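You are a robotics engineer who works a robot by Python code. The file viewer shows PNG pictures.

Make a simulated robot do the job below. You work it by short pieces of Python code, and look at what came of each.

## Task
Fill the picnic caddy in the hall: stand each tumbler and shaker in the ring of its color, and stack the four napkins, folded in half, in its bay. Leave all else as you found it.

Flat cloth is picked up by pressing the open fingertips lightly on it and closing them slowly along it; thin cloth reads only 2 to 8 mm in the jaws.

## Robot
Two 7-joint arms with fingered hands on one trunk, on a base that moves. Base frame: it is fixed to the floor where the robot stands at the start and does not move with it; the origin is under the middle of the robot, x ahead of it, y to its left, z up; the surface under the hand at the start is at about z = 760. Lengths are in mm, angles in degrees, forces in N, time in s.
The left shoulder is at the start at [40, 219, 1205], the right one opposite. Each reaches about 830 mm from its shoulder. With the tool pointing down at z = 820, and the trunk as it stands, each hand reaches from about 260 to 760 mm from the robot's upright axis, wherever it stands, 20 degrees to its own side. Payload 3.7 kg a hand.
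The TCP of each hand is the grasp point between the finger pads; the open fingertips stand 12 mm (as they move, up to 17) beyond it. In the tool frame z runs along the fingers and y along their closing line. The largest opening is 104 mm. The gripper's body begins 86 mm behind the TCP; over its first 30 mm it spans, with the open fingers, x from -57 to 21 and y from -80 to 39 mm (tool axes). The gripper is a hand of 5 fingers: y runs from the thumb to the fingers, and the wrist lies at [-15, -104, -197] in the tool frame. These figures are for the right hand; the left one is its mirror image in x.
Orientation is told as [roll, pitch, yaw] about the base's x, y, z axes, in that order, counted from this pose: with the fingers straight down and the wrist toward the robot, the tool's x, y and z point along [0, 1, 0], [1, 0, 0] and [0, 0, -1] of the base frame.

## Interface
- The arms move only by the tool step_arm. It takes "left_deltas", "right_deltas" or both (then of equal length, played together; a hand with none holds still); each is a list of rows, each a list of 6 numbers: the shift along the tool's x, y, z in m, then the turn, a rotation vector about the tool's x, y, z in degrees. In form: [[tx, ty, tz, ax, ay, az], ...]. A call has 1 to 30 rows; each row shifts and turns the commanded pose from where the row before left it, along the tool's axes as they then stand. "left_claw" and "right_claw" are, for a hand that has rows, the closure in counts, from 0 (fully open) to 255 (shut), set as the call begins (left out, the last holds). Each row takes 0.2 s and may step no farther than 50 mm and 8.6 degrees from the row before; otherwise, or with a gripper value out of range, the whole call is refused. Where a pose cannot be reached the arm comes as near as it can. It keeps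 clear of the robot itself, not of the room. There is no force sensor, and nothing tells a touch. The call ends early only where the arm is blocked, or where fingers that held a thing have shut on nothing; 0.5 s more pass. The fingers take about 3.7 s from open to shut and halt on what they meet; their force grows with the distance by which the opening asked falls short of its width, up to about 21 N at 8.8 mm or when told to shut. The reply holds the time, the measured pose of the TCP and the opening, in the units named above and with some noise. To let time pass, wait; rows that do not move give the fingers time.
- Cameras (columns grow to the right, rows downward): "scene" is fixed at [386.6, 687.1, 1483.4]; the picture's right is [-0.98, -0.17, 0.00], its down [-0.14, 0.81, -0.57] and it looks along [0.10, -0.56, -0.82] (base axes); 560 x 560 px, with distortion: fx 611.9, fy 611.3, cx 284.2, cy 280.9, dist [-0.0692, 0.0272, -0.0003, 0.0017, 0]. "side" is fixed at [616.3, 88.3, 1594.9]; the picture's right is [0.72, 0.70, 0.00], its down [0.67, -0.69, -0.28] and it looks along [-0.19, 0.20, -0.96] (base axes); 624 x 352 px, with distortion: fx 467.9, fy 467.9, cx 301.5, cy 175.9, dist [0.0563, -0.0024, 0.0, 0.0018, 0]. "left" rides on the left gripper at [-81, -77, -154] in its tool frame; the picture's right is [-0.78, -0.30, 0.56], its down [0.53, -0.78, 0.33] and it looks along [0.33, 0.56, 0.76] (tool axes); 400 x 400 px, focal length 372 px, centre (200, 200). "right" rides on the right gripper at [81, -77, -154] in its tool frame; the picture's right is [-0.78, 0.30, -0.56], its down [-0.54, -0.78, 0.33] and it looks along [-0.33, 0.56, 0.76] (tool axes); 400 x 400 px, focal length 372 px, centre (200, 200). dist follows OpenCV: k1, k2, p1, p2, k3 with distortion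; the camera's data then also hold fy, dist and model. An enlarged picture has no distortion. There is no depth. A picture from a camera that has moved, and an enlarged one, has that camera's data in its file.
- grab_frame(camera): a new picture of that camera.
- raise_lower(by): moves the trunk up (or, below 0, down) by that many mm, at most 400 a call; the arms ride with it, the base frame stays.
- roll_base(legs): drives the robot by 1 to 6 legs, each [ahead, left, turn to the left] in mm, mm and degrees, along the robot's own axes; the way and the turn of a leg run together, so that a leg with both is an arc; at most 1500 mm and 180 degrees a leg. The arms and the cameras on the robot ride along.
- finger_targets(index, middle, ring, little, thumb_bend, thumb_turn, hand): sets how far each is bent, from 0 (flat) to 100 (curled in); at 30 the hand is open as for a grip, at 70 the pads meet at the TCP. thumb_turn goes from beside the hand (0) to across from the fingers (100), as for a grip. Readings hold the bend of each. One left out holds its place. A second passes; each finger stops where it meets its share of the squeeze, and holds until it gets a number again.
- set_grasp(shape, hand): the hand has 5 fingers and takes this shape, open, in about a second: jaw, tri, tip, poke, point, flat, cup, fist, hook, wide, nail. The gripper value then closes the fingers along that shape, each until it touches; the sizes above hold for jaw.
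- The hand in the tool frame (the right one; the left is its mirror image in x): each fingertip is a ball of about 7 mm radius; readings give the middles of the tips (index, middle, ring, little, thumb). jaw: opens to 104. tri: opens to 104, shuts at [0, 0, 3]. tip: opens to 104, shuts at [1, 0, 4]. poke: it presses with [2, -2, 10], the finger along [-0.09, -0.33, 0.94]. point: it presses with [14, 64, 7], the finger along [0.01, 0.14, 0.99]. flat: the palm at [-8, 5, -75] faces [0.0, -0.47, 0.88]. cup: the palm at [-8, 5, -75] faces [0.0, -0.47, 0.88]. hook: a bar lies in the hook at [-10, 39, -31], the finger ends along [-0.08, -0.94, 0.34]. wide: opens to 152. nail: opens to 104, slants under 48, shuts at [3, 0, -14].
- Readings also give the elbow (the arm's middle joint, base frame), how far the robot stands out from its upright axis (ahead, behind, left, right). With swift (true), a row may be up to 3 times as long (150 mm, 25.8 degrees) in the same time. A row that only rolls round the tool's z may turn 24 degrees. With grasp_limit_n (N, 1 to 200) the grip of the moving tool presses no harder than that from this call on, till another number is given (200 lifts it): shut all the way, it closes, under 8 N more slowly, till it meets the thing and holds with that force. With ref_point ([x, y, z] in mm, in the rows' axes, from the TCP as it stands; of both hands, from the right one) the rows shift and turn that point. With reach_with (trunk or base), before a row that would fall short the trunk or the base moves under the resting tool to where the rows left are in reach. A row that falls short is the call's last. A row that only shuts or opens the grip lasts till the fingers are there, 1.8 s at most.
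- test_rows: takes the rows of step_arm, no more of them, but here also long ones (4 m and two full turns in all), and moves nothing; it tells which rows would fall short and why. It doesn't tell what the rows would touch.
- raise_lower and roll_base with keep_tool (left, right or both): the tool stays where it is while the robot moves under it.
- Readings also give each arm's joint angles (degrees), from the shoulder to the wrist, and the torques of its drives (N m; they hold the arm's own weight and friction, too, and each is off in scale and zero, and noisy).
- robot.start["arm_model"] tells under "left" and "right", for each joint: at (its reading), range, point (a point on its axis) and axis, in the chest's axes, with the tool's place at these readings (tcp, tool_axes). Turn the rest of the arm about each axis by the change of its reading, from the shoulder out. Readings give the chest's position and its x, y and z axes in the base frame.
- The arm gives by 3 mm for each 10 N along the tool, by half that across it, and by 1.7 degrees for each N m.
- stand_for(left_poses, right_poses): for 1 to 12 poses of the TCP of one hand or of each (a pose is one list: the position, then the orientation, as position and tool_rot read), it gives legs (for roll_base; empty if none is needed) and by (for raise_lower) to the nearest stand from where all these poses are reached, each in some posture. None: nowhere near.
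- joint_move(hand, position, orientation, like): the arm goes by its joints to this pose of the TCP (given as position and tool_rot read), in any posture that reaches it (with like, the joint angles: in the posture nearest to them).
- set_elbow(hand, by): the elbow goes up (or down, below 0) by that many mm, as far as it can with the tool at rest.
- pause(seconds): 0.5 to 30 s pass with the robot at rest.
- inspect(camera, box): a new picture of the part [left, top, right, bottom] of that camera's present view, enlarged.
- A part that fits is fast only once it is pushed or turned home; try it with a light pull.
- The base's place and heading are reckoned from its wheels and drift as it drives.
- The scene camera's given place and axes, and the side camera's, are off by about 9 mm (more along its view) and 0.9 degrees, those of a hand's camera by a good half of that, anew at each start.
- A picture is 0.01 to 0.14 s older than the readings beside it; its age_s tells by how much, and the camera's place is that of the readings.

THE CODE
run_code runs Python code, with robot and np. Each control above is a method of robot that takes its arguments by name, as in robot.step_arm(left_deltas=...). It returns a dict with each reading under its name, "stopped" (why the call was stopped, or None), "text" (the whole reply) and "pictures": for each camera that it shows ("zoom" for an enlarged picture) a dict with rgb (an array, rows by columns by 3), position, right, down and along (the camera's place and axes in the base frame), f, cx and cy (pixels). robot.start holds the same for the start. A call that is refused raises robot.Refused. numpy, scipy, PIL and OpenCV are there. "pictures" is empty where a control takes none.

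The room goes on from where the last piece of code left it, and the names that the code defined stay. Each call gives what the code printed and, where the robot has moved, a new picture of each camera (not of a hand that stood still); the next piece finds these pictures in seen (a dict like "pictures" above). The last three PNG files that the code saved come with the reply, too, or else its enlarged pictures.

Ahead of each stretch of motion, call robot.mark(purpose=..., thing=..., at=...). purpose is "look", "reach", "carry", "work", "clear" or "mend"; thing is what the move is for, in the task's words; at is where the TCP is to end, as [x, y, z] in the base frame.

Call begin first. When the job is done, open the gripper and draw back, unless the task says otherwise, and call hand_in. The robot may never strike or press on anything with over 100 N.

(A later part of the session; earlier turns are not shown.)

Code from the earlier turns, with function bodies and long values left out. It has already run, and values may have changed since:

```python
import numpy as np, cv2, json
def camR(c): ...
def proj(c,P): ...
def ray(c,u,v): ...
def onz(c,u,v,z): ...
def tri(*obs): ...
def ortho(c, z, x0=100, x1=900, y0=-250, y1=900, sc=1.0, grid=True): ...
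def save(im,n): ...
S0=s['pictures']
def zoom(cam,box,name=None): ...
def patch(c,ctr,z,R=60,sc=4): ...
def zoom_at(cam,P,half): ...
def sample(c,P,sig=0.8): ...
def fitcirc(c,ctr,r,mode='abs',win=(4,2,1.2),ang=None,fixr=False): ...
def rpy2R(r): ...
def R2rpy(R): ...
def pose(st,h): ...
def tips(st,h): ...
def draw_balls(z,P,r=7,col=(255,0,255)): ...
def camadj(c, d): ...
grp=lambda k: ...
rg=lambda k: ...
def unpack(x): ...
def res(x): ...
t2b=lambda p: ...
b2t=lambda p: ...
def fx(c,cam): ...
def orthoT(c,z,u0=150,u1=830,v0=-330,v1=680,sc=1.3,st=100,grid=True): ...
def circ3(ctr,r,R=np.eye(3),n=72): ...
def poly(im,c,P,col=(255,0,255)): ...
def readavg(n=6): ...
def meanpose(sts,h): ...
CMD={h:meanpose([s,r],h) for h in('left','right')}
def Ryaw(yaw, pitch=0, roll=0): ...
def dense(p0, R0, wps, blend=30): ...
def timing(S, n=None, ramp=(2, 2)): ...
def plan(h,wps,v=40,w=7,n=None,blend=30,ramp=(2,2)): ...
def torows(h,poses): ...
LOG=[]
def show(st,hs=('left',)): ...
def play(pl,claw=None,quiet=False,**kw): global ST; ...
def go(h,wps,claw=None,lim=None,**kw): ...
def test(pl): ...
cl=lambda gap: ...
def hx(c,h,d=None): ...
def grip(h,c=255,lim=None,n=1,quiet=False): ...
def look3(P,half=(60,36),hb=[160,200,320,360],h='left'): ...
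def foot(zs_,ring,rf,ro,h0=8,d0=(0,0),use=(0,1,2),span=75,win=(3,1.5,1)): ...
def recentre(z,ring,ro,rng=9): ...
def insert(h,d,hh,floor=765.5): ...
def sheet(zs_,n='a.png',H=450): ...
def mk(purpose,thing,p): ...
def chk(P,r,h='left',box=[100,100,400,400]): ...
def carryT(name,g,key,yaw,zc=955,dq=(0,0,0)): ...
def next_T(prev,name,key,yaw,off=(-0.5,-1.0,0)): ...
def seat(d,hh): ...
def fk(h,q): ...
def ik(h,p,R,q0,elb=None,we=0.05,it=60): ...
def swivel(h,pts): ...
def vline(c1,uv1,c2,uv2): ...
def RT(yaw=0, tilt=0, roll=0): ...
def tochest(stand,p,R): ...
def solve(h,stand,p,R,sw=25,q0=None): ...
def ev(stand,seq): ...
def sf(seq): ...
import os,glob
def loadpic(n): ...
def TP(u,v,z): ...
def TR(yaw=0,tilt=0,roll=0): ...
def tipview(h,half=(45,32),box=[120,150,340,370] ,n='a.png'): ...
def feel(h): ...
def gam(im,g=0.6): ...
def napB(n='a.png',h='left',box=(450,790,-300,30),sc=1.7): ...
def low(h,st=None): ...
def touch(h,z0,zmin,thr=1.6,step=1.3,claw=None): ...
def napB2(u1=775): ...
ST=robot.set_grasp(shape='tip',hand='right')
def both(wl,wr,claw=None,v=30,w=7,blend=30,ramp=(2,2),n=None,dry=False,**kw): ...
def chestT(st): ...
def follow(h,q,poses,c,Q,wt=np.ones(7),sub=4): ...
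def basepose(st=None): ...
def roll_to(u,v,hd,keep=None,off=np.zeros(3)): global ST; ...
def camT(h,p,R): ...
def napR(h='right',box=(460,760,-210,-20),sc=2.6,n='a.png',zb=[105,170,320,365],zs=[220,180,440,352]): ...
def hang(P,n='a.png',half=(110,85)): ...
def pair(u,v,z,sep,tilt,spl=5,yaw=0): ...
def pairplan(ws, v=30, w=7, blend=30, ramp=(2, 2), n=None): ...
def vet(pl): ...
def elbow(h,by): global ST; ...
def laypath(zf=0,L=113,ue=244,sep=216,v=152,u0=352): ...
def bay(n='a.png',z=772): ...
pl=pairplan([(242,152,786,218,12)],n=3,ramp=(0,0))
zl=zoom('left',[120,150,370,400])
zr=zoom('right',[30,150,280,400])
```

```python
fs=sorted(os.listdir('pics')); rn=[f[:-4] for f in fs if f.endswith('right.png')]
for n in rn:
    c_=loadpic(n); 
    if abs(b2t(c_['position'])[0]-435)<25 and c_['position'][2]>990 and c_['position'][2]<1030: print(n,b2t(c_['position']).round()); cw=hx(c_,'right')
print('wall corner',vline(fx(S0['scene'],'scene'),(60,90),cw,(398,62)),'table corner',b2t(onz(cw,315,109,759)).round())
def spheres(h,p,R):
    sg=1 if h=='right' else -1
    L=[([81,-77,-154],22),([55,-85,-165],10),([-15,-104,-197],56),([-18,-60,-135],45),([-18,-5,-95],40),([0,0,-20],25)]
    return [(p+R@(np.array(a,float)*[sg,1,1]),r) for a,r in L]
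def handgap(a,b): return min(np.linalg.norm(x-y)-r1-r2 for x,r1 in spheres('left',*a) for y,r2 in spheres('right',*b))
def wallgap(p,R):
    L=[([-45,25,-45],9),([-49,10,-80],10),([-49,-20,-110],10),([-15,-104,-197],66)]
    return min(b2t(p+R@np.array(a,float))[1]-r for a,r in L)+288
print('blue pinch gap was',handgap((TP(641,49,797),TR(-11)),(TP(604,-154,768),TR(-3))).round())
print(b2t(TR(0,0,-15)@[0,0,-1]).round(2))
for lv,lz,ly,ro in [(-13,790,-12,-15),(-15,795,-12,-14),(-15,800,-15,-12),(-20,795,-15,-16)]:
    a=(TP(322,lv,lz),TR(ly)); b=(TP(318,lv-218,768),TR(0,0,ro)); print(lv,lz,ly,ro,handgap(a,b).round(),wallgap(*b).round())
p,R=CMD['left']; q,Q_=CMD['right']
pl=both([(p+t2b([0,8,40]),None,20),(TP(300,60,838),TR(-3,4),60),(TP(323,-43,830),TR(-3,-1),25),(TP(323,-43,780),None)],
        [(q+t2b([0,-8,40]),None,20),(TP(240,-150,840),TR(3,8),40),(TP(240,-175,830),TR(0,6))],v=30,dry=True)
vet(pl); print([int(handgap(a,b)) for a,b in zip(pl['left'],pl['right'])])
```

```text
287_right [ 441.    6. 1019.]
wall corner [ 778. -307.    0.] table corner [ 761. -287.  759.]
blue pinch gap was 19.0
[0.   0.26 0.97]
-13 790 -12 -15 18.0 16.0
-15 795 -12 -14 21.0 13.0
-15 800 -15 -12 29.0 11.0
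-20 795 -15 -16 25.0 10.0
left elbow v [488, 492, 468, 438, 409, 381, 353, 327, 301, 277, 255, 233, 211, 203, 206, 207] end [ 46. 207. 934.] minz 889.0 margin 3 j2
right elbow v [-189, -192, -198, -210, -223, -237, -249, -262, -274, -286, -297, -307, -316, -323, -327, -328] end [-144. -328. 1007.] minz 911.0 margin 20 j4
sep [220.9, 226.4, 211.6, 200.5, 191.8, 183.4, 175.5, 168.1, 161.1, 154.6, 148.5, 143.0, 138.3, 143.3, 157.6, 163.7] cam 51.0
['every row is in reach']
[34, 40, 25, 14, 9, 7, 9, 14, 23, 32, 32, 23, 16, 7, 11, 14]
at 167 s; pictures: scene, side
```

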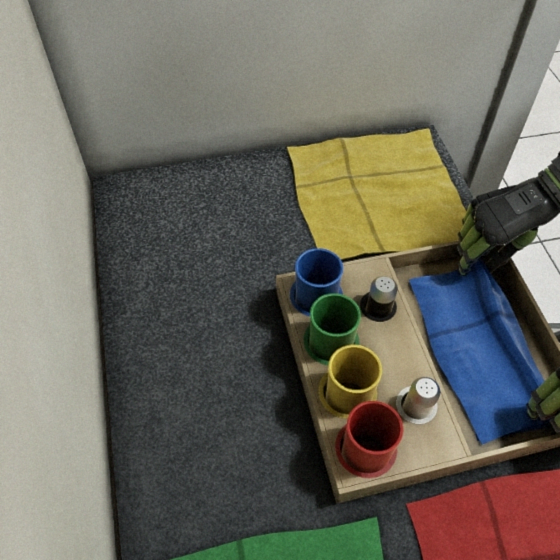

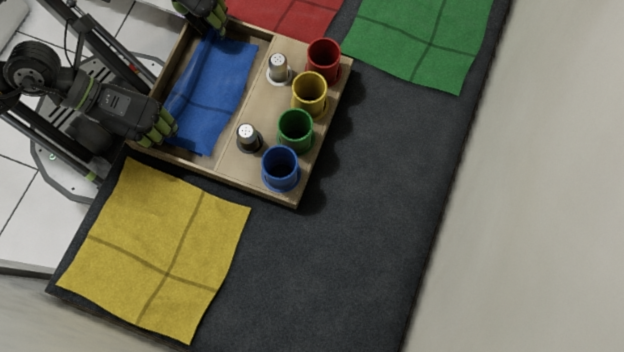

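```python
pl=pairplan([(245,152,797,230,11),(248,152,832,236,8)],v=12,blend=8,ramp=(2,2)); vet(pl)
play(pl,{'left':cl(26),'right':cl(26)})
def stand():
    b,h0=basepose(); bt=b2t(b); return (bt[0],bt[1],h0-23,0)
def jplan(h,pT,RT_,sw):
    o=solve(h,stand(),pT,RT_,sw=sw,q0=ST[h+'_joint angles']); q0=np.array(ST[h+'_joint angles']); c,Q=chestT(ST)
    print('goal e %.1f margin %.0f j%d sw %.0f'%(o['e'],o['mar'],o['j'],o['sw']),o['q'].round(),o['elb'].round())
    path=[]
    for t in np.linspace(0,1,7):
        P,R,pts,_=fk(h,q0+(o['q']-q0)*t); path.append((c+Q@P,Q@R)); print('  tcp',b2t(c+Q@P).round(),'elb',b2t(c+Q@pts[3]).round(),'wr',b2t(c+Q@pts[5]).round())
    return o['q'],path
qr,path=jplan('right',[232,-200,815],RT(0,0,-10),8)
za,zc=bay()
sheet([{'rgb':gam(z['rgb'],.7)} for z in (za,zc)],'b.png',600)
```

```text
left elbow v [487, 491, 493, 493, 493, 493] end [-81. 493. 927.] minz 927.0 margin 6 j4
right elbow v [-189, -192, -192, -192, -192, -192] end [ -75. -192.  918.] minz 911.0 margin 24 j4
sep [221.4, 228.3, 231.9, 233.9, 235.4, 236.0] cam 79.0
['every row is in reach']
t=168.1 left T[248.7 270.3 831.4] rot[0.1, -8.0, 18.1] err[ 0.7  0.3 -0.6] [0.1 0.  0.1] gap 26.1 elbT[-82. 490. 924.] stop=None
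t=168.1 right T[249.3  34.3 832.2] rot[0.1, -8.1, 27.9] err[1.3 0.3 0.2] [ 0.1 -0.  -0.1] gap 25.3 elbT[ -73. -193.  919.] stop=None
goal e 0.0 margin 28 j4 sw 7 [  2.   6.   3. 116.   7. -80. -17.] [-132. -116.  890.]
  tcp [249.  33. 833.] elb [ -73. -194.  919.] wr [ 119.    6. 1013.]
  tcp [266.   1. 843.] elb [ -81. -182.  912.] wr [ 136.  -18. 1024.]
  tcp [277. -36. 848.] elb [ -89. -170.  907.] wr [ 147.  -47. 1030.]
  tcp [280. -77. 847.] elb [ -97. -158.  902.] wr [ 153.  -79. 1032.]
  tcp [ 274. -120.  841.] elb [-107. -146.  897.] wr [ 153. -114. 1030.]
  tcp [ 259. -163.  831.] elb [-118. -134.  894.] wr [ 146. -150. 1023.]
  tcp [ 235. -206.  815.] elb [-129. -122.  891.] wr [ 131. -186. 1012.]
at 168 s; pictures: scene, right, left, side, a.png, b.png
```

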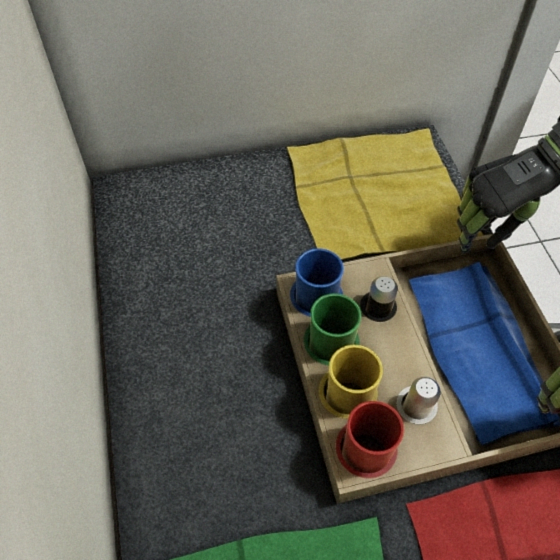

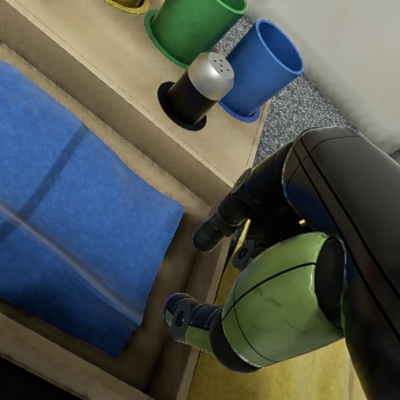

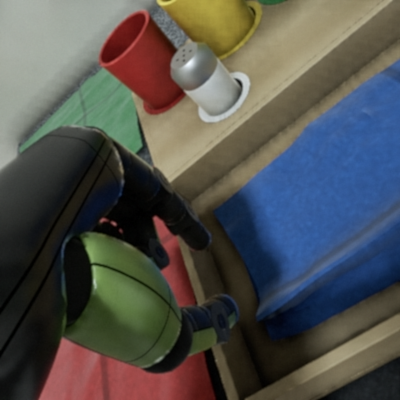

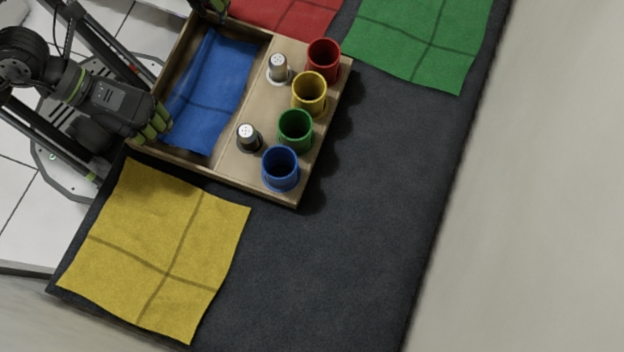

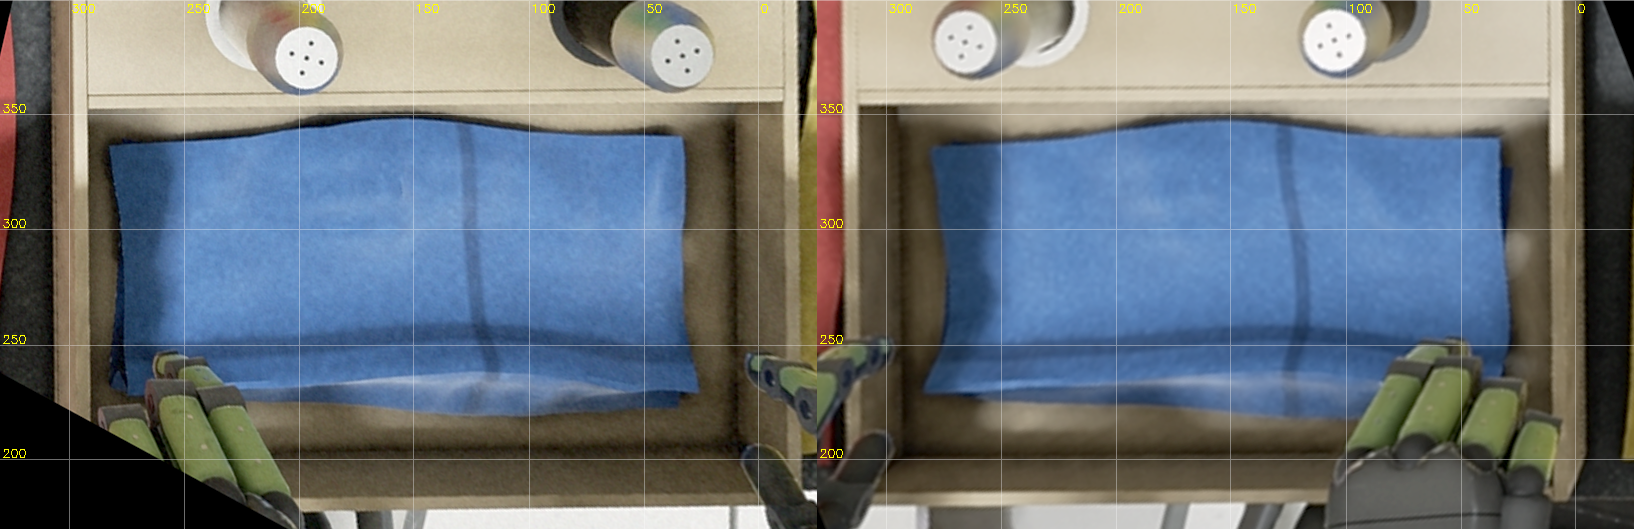

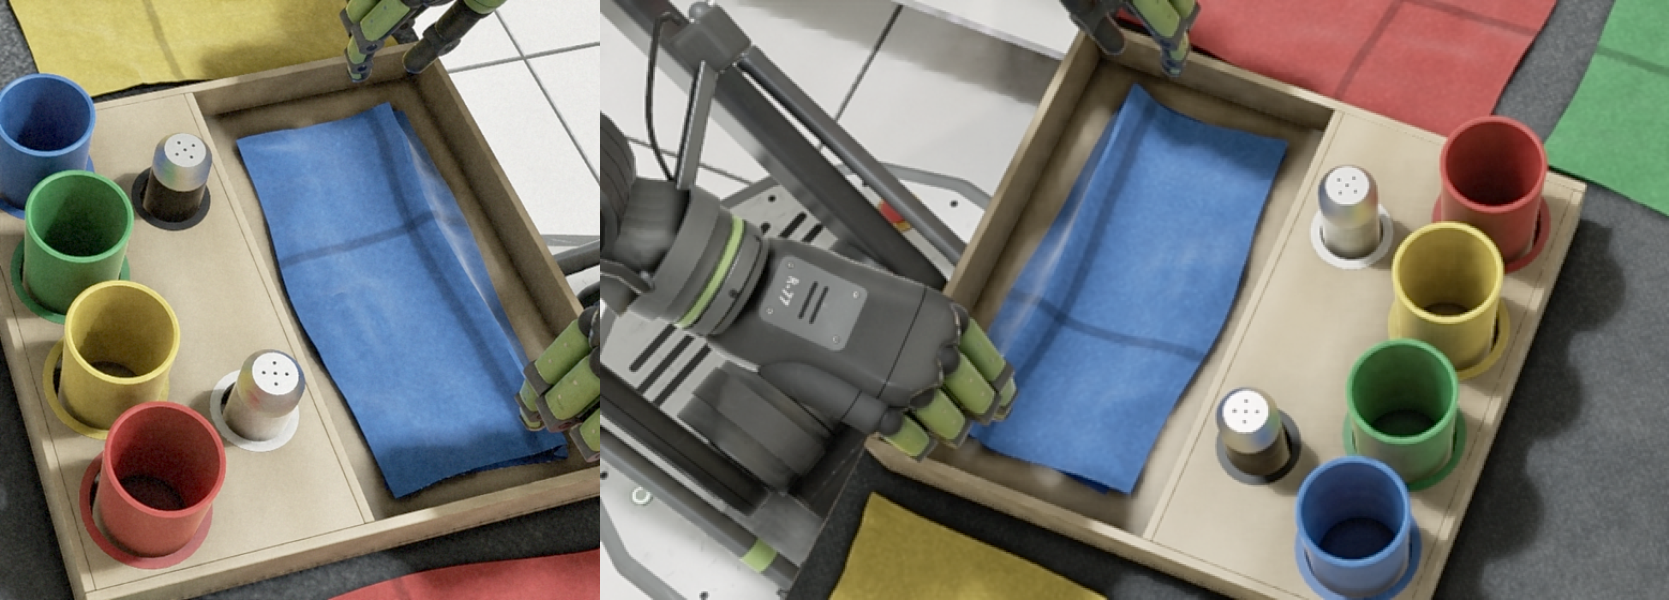

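```python
def jmove(h,p,R,like):
    global ST
    ST=robot.joint_move(hand=h,position=[float(a) for a in p],orientation=[float(a) for a in R2rpy(R)],like=[float(a) for a in like]); LOG.append(ST)
    CMD[h]=(np.array(p,float),R); show(ST,[h]); print(h,'swivel',round(swivel(h,fk(h,ST[h+'_joint angles'])[2])))
    if ST['stopped']: print(ST['text']); raise RuntimeError
mk('reach','yellow napkin',TP(232,-200,815))
jmove('right',TP(232,-200,815),TR(0,0,-10),qr)
pl={'left':plan('left',[(TP(300,80,845),TR(-3,3),70),(TP(323,-44,835),TR(-3,-1),25),(TP(323,-44,775),None)],v=32,ramp=(2,3))}
assert vet(pl); print([int(handgap(a,CMD['right'])) for a in pl['left']])
mk('reach','yellow napkin',TP(323,-44,769))
play(pl,{'left':cl(46)}); feel('left'); print(low('left'))
def napY(h,box=(170,470,-300,10),sc=1.75,n='a.png'): napR(h,box,sc,n,zb=[270,110,490,290],zs=[30,140,290,352])
napY('left')
```

```text
t=170.3 right T[ 231.9 -200.8  814.5] rot[-9.7, 0.0, 23.0] err[-0.1 -0.8 -0.5] [0.3 0.1 0. ] gap 25.3 elbT[-134. -122.  892.] stop=None
right swivel 8
left elbow v [481, 458, 428, 398, 370, 342, 315, 291, 267, 244, 222, 207, 210, 212, 213] end [ 54. 213. 935.] minz 891.0 margin 5 j2
['every row is in reach']
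[239, 216, 188, 160, 134, 109, 86, 66, 51, 44, 47, 40, 28, 23, 21]
t=174.3 left T[324.  -43.4 774.6] rot[0.1, 0.9, 19.8] err[ 1.   0.6 -0.4] [ 0.1 -0.1 -0.2] gap 44.8 elbT[153. 263. 970.] stop=None
left cmd z 775.0 ez -0.4 [12.96, -4.92, 4.7, 4.61, -0.78, 0.25, -0.09] [[0.5, 29.9, 3.9], [9.4, -2.0, -47.2], [0.0, -30.9, 3.3]] [0.1, 0.9, 19.8] 44.8
bottoms idx 763.2 thumb 764.8
at 174 s; pictures: scene, right, left, side, a.png
```

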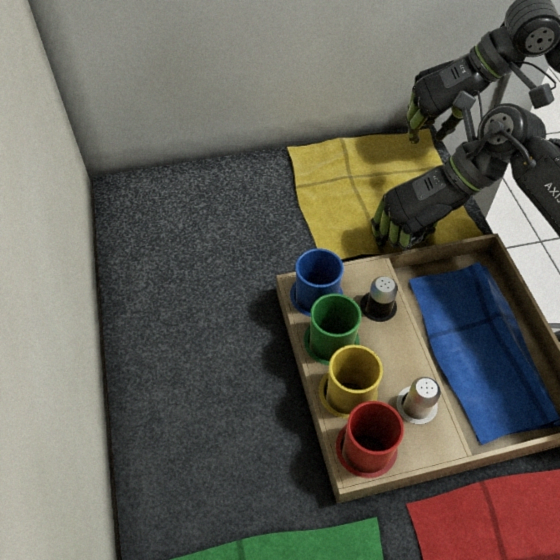

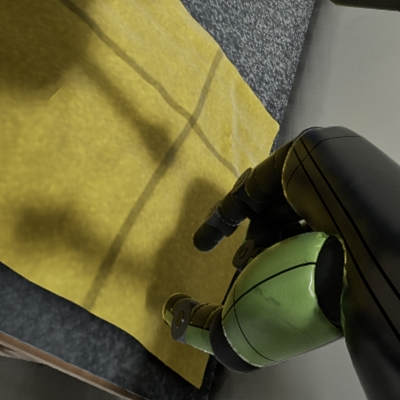

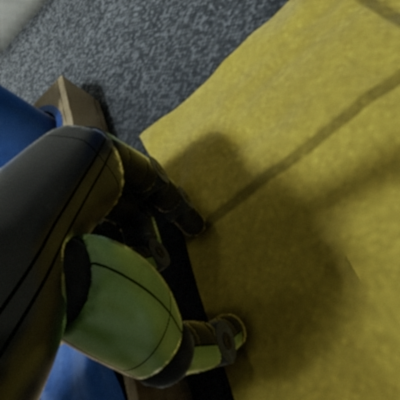

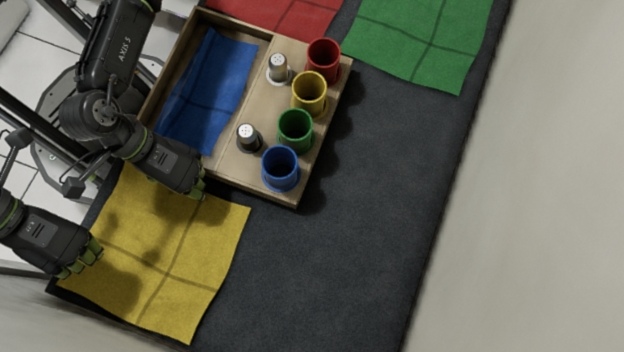

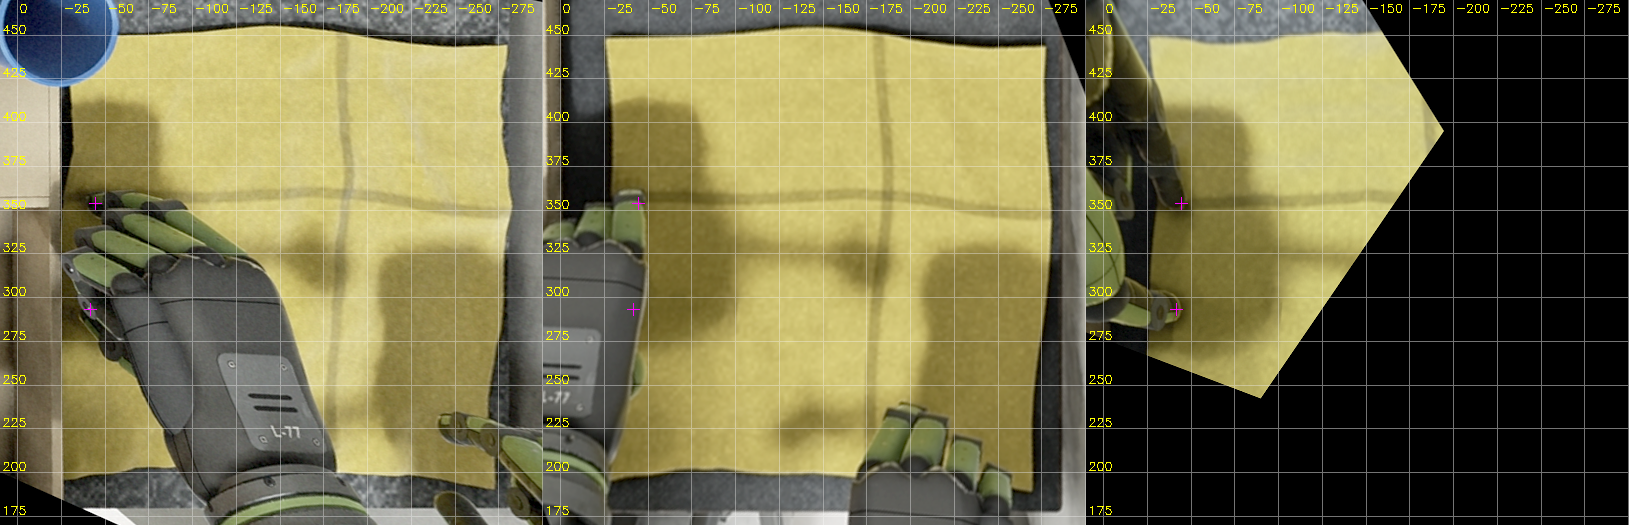

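```python
def press(h,p,z0,claw,want=2.8):
    go(h,[(np.r_[p[:2],z0],None)],v=3.5,ramp=(0,1),claw=claw)
    for _ in range(3):
        e=ST[h+'_position'][2]-CMD[h][0][2]; feel(h); print(low(h))
        if e>want-.7: break
        q=CMD[h][0].copy(); q[2]-=(want-e) if e>1.2 else 2.5
        play({h:[(q,CMD[h][1])]},{h:claw},quiet=True)
press('left',TP(321.5,-46,0),766.5,cl(46))
mk('work','yellow napkin',TP(321.5,-46,769))
grip('left',cl(28),7); feel('left'); print(low('left'))
napY('left')
```

```text
t=175.3 left T[322.6 -45.4 769.6] rot[0.0, 0.5, 19.9] err[1.1 0.6 3.1] [ 0.2 -0.5 -0.1] gap 44.9 elbT[164. 264. 980.] stop=None
left cmd z 766.5 ez 3.1 [11.33, -3.72, 3.86, 2.88, -0.16, 0.32, -0.06] [[0.6, 29.1, 4.1], [9.4, -2.0, -47.2], [0.0, -30.9, 3.3]] [0.0, 0.5, 19.9] 44.9
bottoms idx 758.2 thumb 759.6
t=177.5 left T[322.9 -46.6 770.2] rot[-0.1, 0.5, 19.7] err[ 1.4 -0.6  3.7] [ 0.1 -0.5 -0.3] gap 27.7 elbT[164. 264. 980.] stop=stopped in row 1 (left hand): the held thing left the tool; the commanded pose is now the measured one
time_s: 177.5
left_position: [315.4, 83.3, 770.2]
left_tool_rot: [-0.1, 0.5, 19.7]
left_finger_gap: 27.7
left_shape: tip
left_bend: [58.0, 93.0, 95.0, 96.0, 59.0, 100.0]
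left_fingertips: [[-0.3, 21.5, 3.9], [9.1, -3.6, -47.3], [24.9, -6.9, -55.6], [37.8, -8.8, -61.6], [0.0, -22.5, 2.5]]
left_joint angles: [43.3, -2.2, -72.5, 73.4, 4.4, -83.7, 80.1]
left_joint torques: [12.89, -4.27, 4.83, 3.31, -0.94, -0.14, -0.11]
left_elbow: [48.0, 307.1, 980.1]
right_position: [292.8, -94.7, 814.4]
right_tool_rot: [-9.7, 0.0, 22.9]
right_finger_gap: 25.3
right_shape: tip
right_bend: [59.0, 93.0, 95.0, 96.0, 60.0, 100.0]
right_fingertips: [[-0.2, 19.8, 4.4], [-8.4, -3.8, -47.9], [-24.5, -7.0, -54.4], [-35.4, -8.3, -62.7], [-0.2, -21.9, 2.6]]
right_joint angles: [1.1, 7.0, 1.8, 117.1, 7.7, -80.0, -15.5]
right_joint torques: [9.09, 0.71, 1.25, 5.13, 0.08, 0.73, 0.08]
right_elbow: [-75.0, -164.8, 892.2]
left joints allow a turn about the tool's z of: [130.0, -30.0]
trunk travel left (down, up): [-443.0, 28.0]
robot x, y, heading: [-180.8, 82.5, 9.0]
stands out: [540.0, 310.0, 280.0, 310.0]
chest position: [-178.9, 79.8, 1205.8]
chest axes: [[0.9879, 0.1553, -0.0014], [-0.1553, 0.9879, 0.0011], [0.0016, -0.0008, 1.0]]
stopped in row 1 (left hand): the held thing left the tool; the commanded pose is now the measured one
Traceback (most recent call last):
  File "code77", line 11, in <module>
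    grip('left',cl(28),7); feel('left'); print(low('left'))
    ~~~~^^^^^^^^^^^^^^^^^
  File "code13", line 6, in grip
    return play({h:[CMD[h]]*n},{h:c},quiet=quiet,**({'grasp_limit_n':lim} if lim else {}))
  File "code11", line 58, in play
    if st['stopped']: print(st['text']); raise RuntimeError('stopped')
                                         ^^^^^^^^^^^^^^^^^^^^^^^^^^^^^
RuntimeError: stopped
at 177 s; pictures: scene, left, side
```

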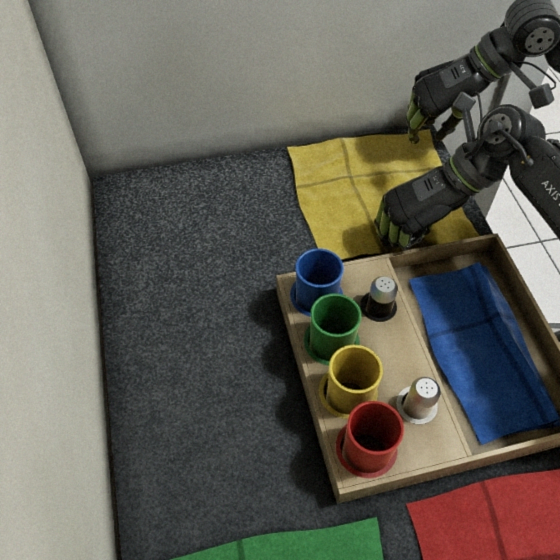

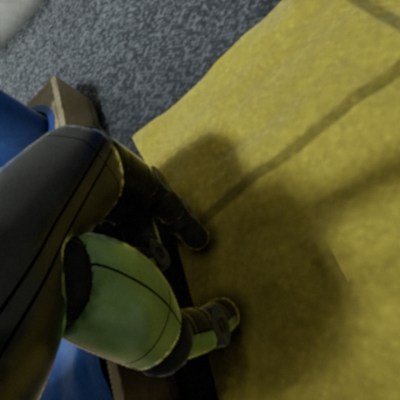

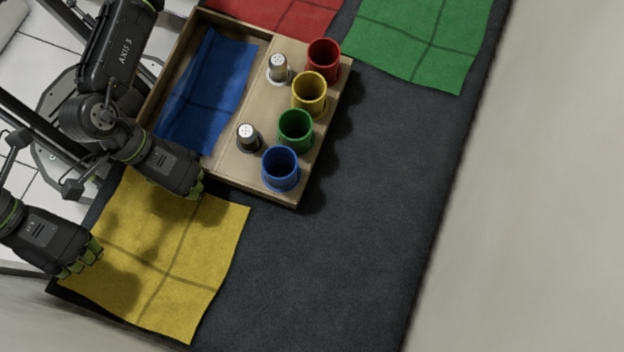

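```python
CMD['left']=pose(ST,'left'); napY('left')
z1=zoom('left',[130,170,330,370]); sheet([{'rgb':gam(z1['rgb'],.5)}],'b.png',600)
```

```text
at 177 s; pictures: a.png, b.png
```

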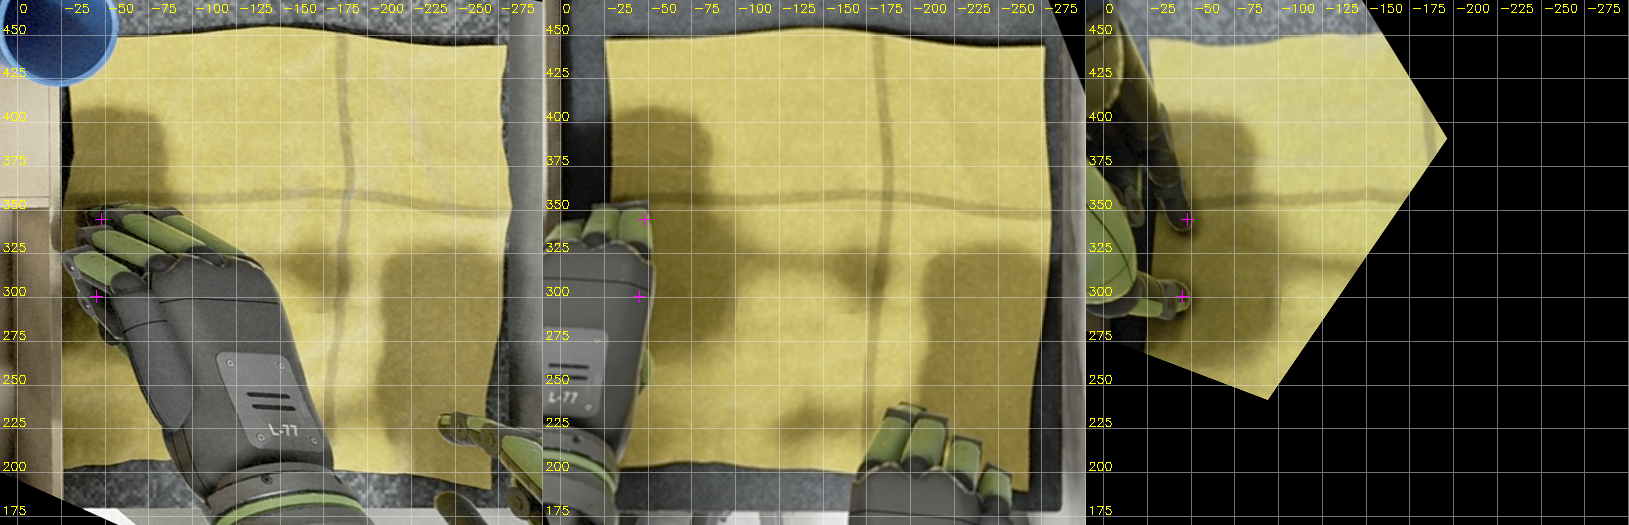

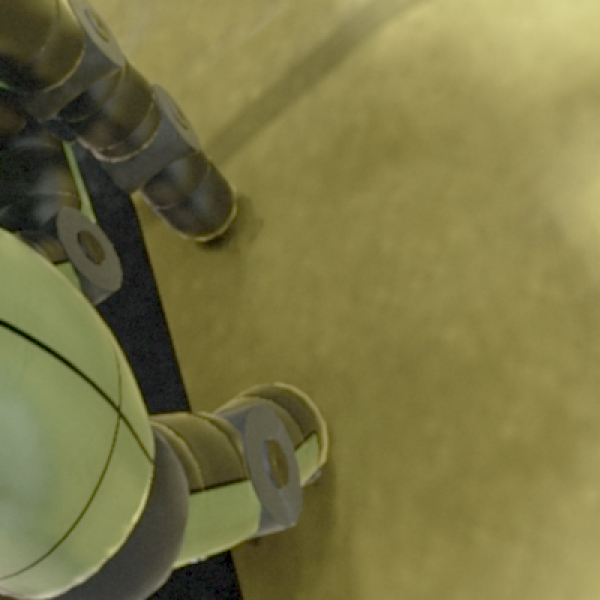

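```python
press('left',TP(322,-46.5,0),767,cl(28),want=2.4)
def tgrip(h,c,lim=None,n=1):
    try: grip(h,c,lim,n)
    except RuntimeError: 
        CMD[h]=pose(ST,h); print('STOPPED',ST['stopped'])
    feel(h); print(low(h))
tgrip('left',cl(16),7)
napY('left'); z1=zoom('left',[130,170,330,370]); sheet([{'rgb':gam(z1['rgb'],.5)}],'b.png',600)
```

```text
t=178.2 left T[322.3 -46.5 769.6] rot[-0.1, 0.3, 19.8] err[ 0.3 -0.   2.6] [ 0.1 -0.2  0.1] gap 29.5 elbT[173. 264. 988.] stop=None
left cmd z 767.0 ez 2.6 [11.03, -3.57, 3.94, 1.25, -0.01, 0.07, -0.18] [[-0.3, 21.5, 3.9], [9.1, -3.6, -47.3], [0.4, -22.1, 3.5]] [-0.1, 0.3, 19.8] 29.5
bottoms idx 758.6 thumb 759.2
t=179.5 left T[324.1 -45.9 768.4] rot[0.0, 0.3, 19.9] err[2.1 0.6 1.4] [ 0.2 -0.2  0.2] gap 17.6 elbT[173. 264. 988.] stop=None
left cmd z 767.0 ez 1.4 [10.34, -4.4, 3.62, 3.38, 0.23, -0.11, -0.18] [[-0.4, 12.3, 2.6], [9.8, -3.6, -53.0], [-1.1, -8.5, 0.9]] [0.0, 0.3, 19.9] 17.6
bottoms idx 758.7 thumb 760.5
at 180 s; pictures: scene, left, side, a.png, b.png
```

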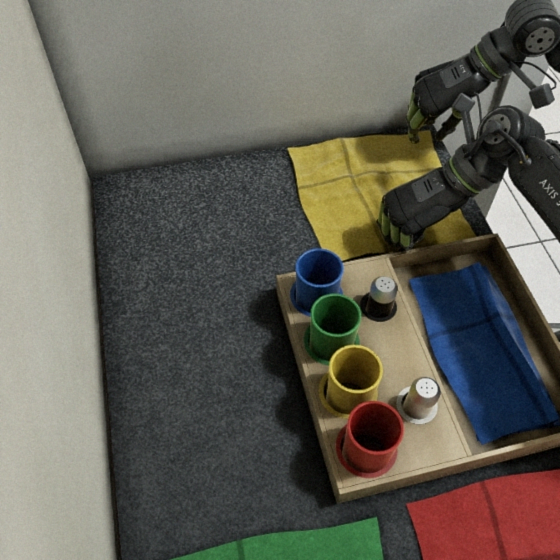

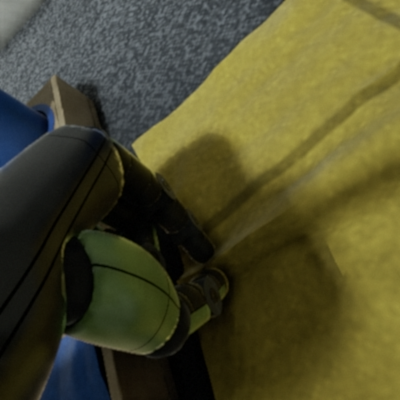

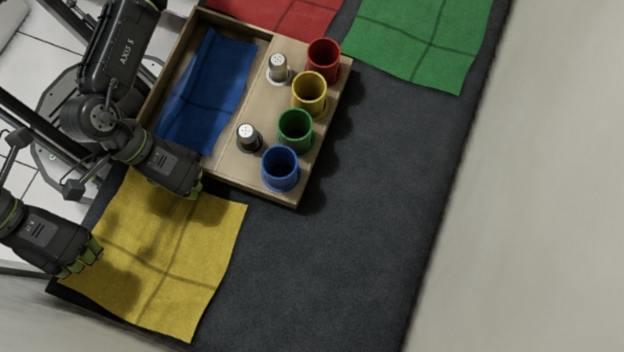

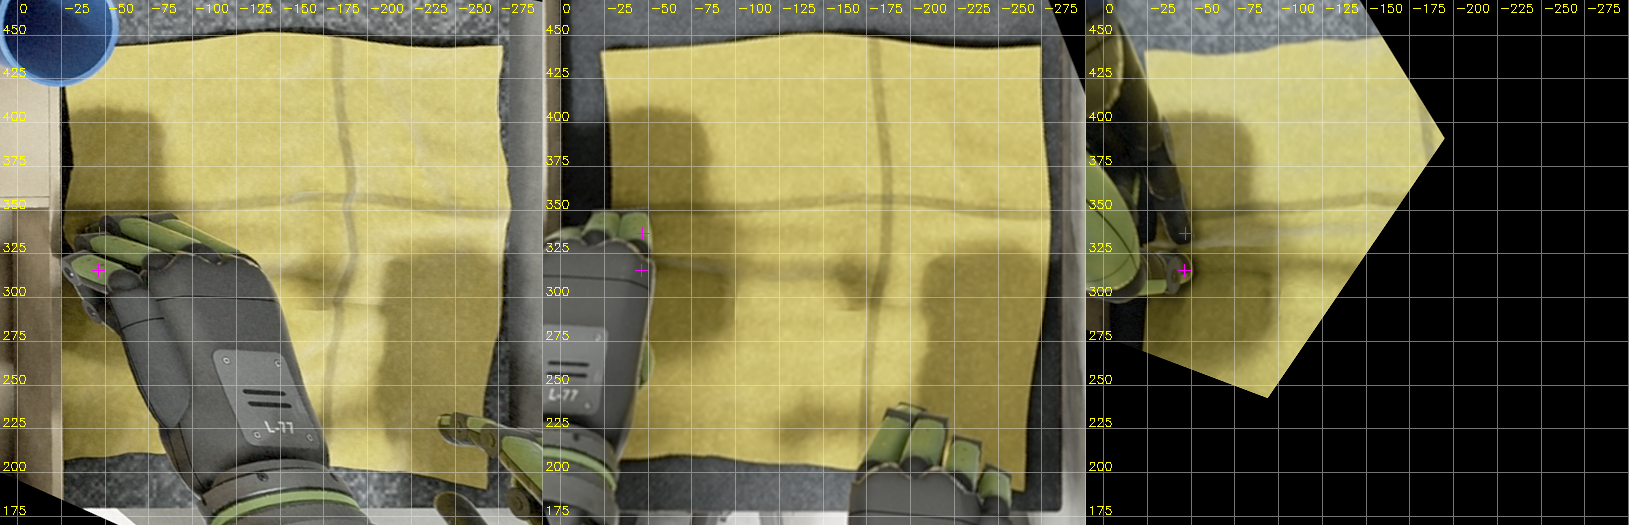

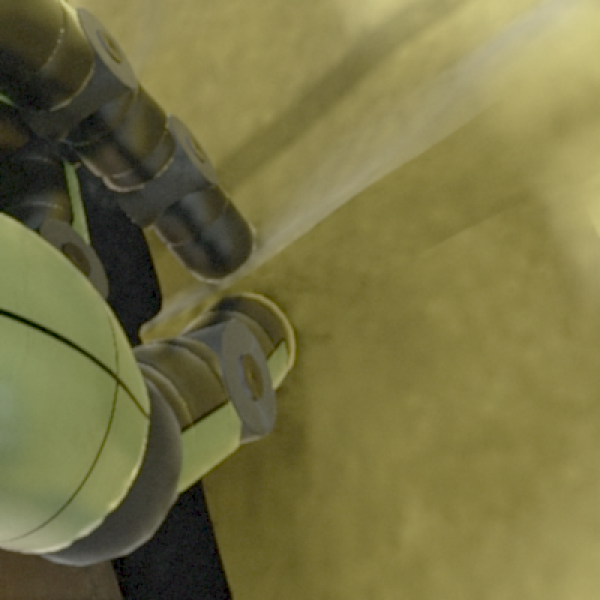

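```python
tgrip('left',255,7,n=3)
mk('work','yellow napkin',TP(322,-18,793))
go('left',[(TP(322.5,-45,779),None,8),(TP(322,-34,788),TR(-8,0))],v=6,claw=255); feel('left')
napY('left'); z1=zoom('left',[130,170,330,370]); sheet([{'rgb':gam(z1['rgb'],.5)}],'b.png',600)
```

```text
t=180.7 left T[323.9 -46.4 769. ] rot[-0.1, 0.3, 19.9] err[1.9 0.1 2. ] [ 0.1 -0.2  0.2] gap 11.4 elbT[173. 264. 988.] stop=None
left cmd z 767.0 ez 2.0 [9.91, -4.42, 3.25, 2.43, 0.45, -0.14, -0.24] [[-0.4, 10.0, 3.1], [7.9, -2.2, -57.4], [-0.6, -6.7, 1.1]] [-0.1, 0.3, 19.9] 11.4
bottoms idx 758.8 thumb 760.9
t=182.6 left T[321.7 -34.1 787.4] rot[0.2, -0.1, 14.9] err[-0.3 -0.1 -0.6] [ 0.2 -0.  -0.1] gap 8.1 elbT[182. 288. 990.] stop=None
left cmd z 788.0 ez -0.6 [13.73, -3.5, 5.15, 3.83, -0.92, 0.21, -0.13] [[-1.0, 7.7, 3.2], [7.9, -2.2, -57.4], [-0.6, -6.7, 1.1]] [0.2, -0.1, 14.9] 8.1
at 183 s; pictures: scene, left, side, a.png, b.png
```

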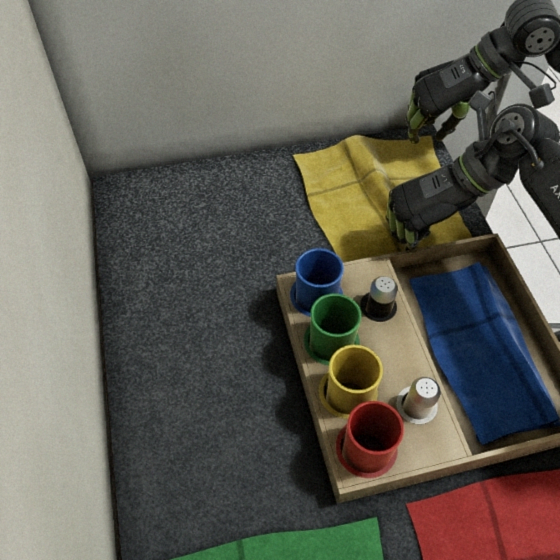

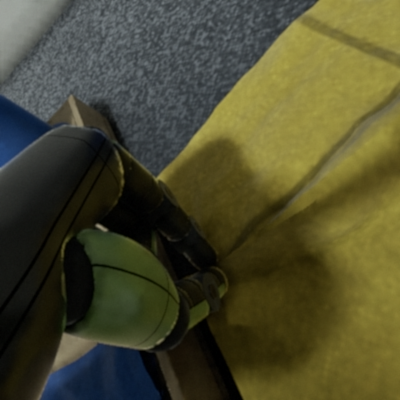

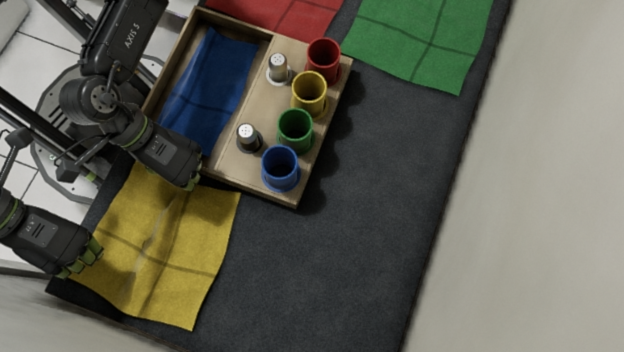

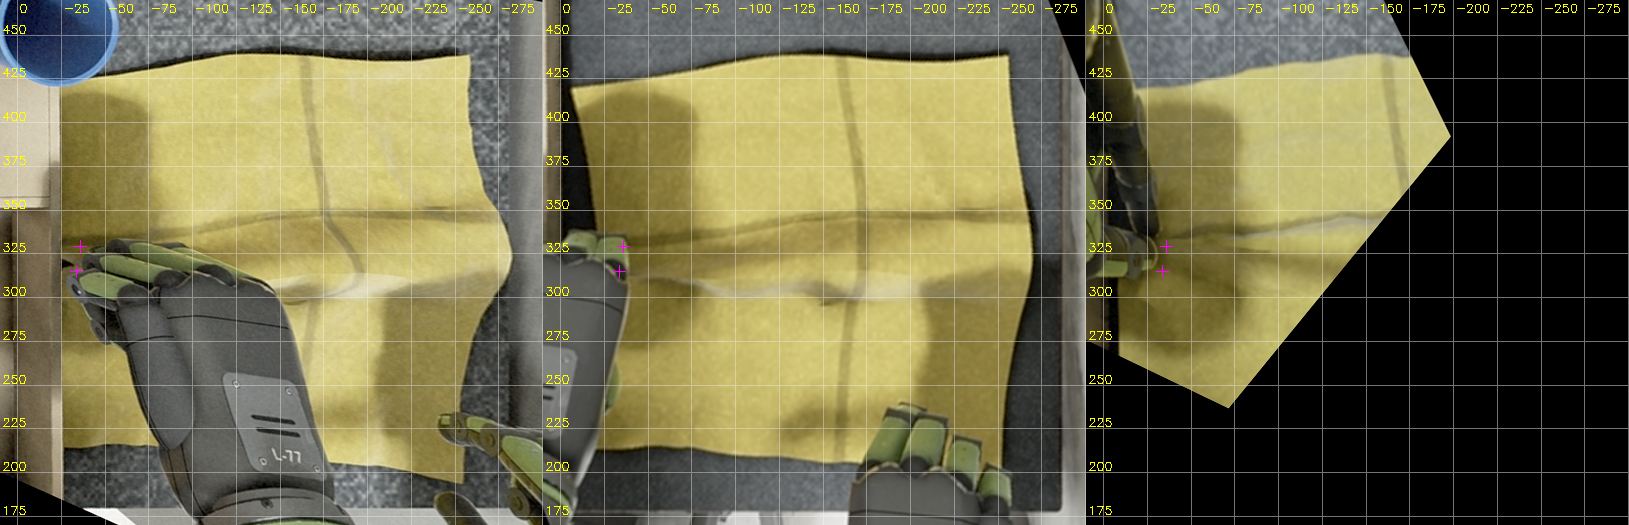

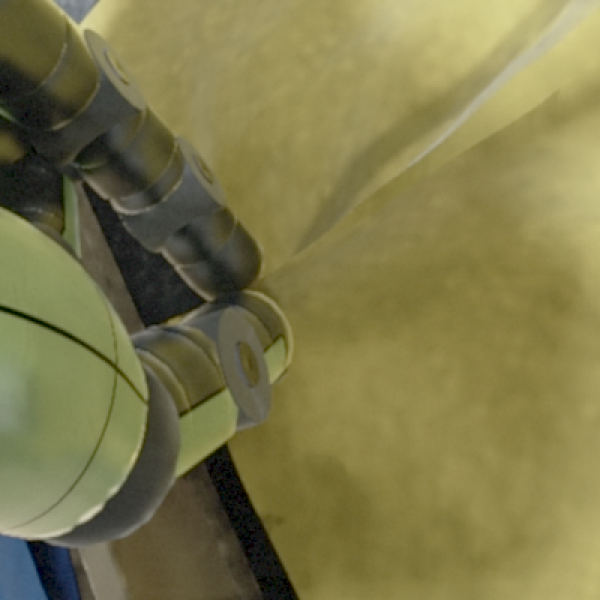

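```python
pl=both([(TP(322,-18,794),TR(-13,0))],[(TP(300,-222,812),TR(0,-.3,-13),20),(TP(316.5,-229,795),TR(0,-.3,-13))],v=16,dry=True)
assert vet(pl); print([int(handgap(a,b)) for a,b in zip(pl['left'],pl['right'])],[int(wallgap(*b)) for b in pl['right']],handgap(pl['left'][-1],(TP(316.5,-231,767),TR(0,0,-13))))
mk('reach','yellow napkin',TP(316.5,-231,767))
play(pl,{'left':255,'right':cl(52)})
napY('right')
```

```text
left elbow v [288, 291, 295, 299, 303, 307, 310, 312] end [190. 312. 991.] minz 989.0 margin 26 j2
right elbow v [-124, -126, -129, -132, -135, -137, -138, -139] end [ -61. -139.  905.] minz 891.0 margin 27 j4
sep [190.6, 190.8, 192.3, 195.1, 199.2, 204.4, 209.0, 211.1] cam 24.0
['every row is in reach']
[31, 18, 3, -10, -19, -15, -5, -1] [40, 38, 33, 29, 25, 21, 17, 16] 18.961709913113587
t=185.3 left T[322.1 -17.6 793.5] rot[0.1, 0.2, 10.2] err[ 0.1  0.4 -0.5] [0.1 0.2 0.2] gap 8.1 elbT[188. 312. 991.] stop=None
t=185.3 right T[ 316.8 -228.9  794.3] rot[-12.6, 0.2, 22.8] err[ 0.3  0.1 -0.7] [ 0.4  0.1 -0.2] gap 50.4 elbT[ -69. -165.  912.] stop=None
at 185 s; pictures: scene, right, left, side, a.png
```

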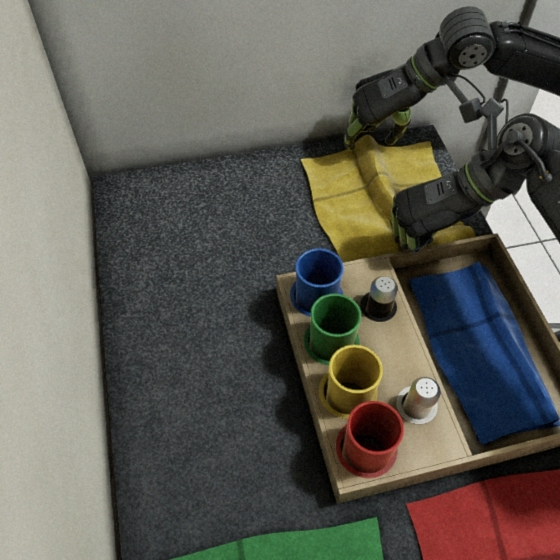

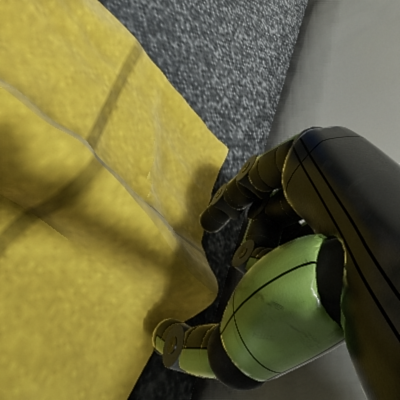

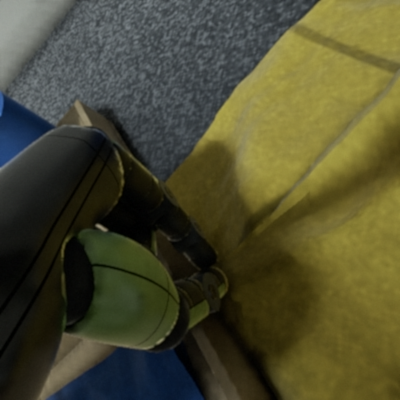

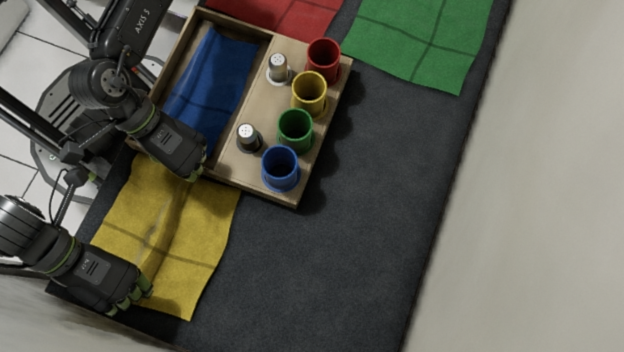

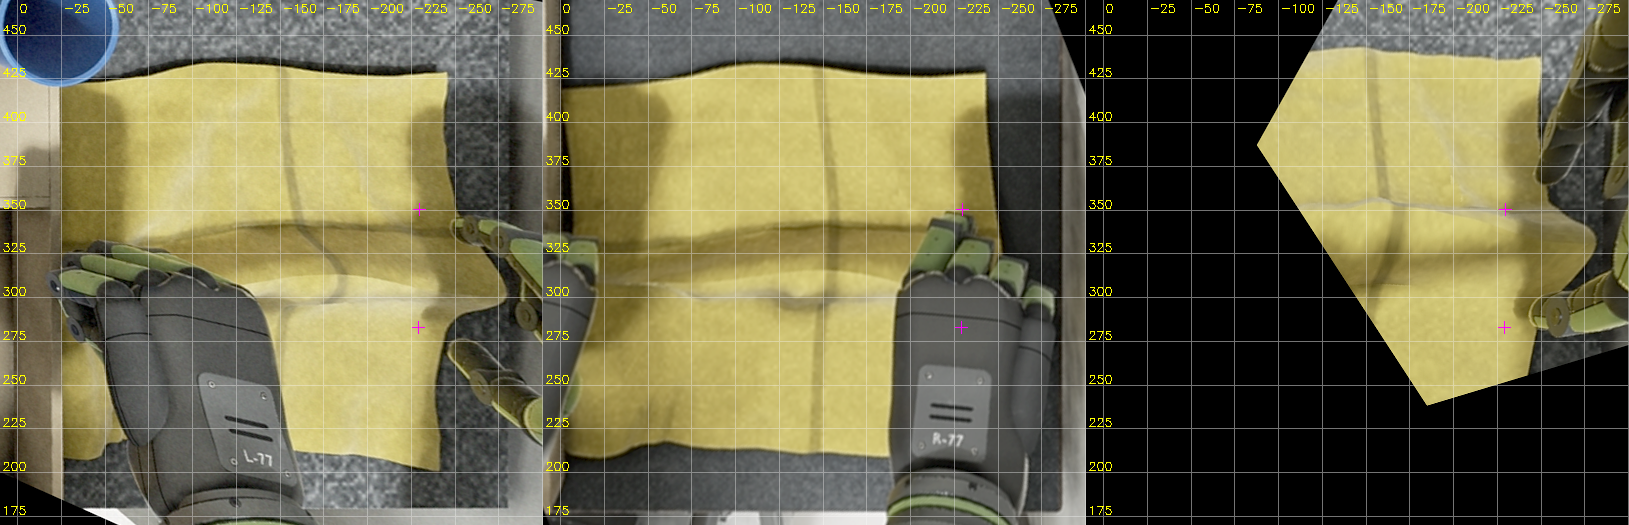

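```python
mk('reach','yellow napkin',TP(314.5,-231,771))
go('right',[(TP(314.5,-231,771),TR(0,-.3,-12))],v=7,claw=cl(44)); feel('right'); print(low('right'))
mk('work','yellow napkin',TP(314.5,-231,771))
tgrip('right',255,7); tgrip('right',255,7,n=2)
napY('right'); z1=zoom('right',[70,170,270,370]); sheet([{'rgb':gam(z1['rgb'],.5)}],'b.png',600)
```

```text
t=186.8 right T[ 314.6 -230.6  770.8] rot[-12.0, 0.1, 22.7] err[ 0.1  0.4 -0.2] [ 0.1 -0.2 -0.3] gap 44.0 elbT[ -76. -163.  909.] stop=None
right cmd z 771.0 ez -0.2 [13.56, 1.12, 2.25, 5.09, -0.08, 0.82, 0.08] [[-0.4, 28.6, 4.3], [-9.7, -4.0, -47.6], [-0.1, -29.9, 2.7]] [-12.0, 0.1, 22.7] 44.0
bottoms idx 759.6 thumb 761.2
t=189.3 right T[ 314.7 -230.6  771.1] rot[-12.0, 0.1, 22.7] err[0.2 0.4 0.1] [ 0.1 -0.2 -0.3] gap 0.0 elbT[ -76. -163.  909.] stop=None
right cmd z 771.0 ez 0.1 [13.85, 1.4, 2.37, 5.09, -0.05, 0.76, 0.09] [[0.6, 4.6, 3.9], [-8.4, -3.8, -51.0], [-0.8, -8.6, 3.8]] [-12.0, 0.1, 22.7] 0.0
bottoms idx 760.2 thumb 760.6
t=190.2 right T[ 314.7 -230.6  771.1] rot[-12.0, 0.1, 22.7] err[0.2 0.4 0.1] [ 0.1 -0.2 -0.3] gap 0.0 elbT[ -76. -163.  909.] stop=None
right cmd z 771.0 ez 0.1 [13.84, 1.36, 2.3, 5.1, -0.06, 0.74, 0.08] [[0.6, 4.6, 3.9], [-8.1, -1.2, -59.6], [-0.8, -8.6, 3.8]] [-12.0, 0.1, 22.7] 0.0
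bottoms idx 760.2 thumb 760.6
at 190 s; pictures: scene, right, side, a.png, b.png
```

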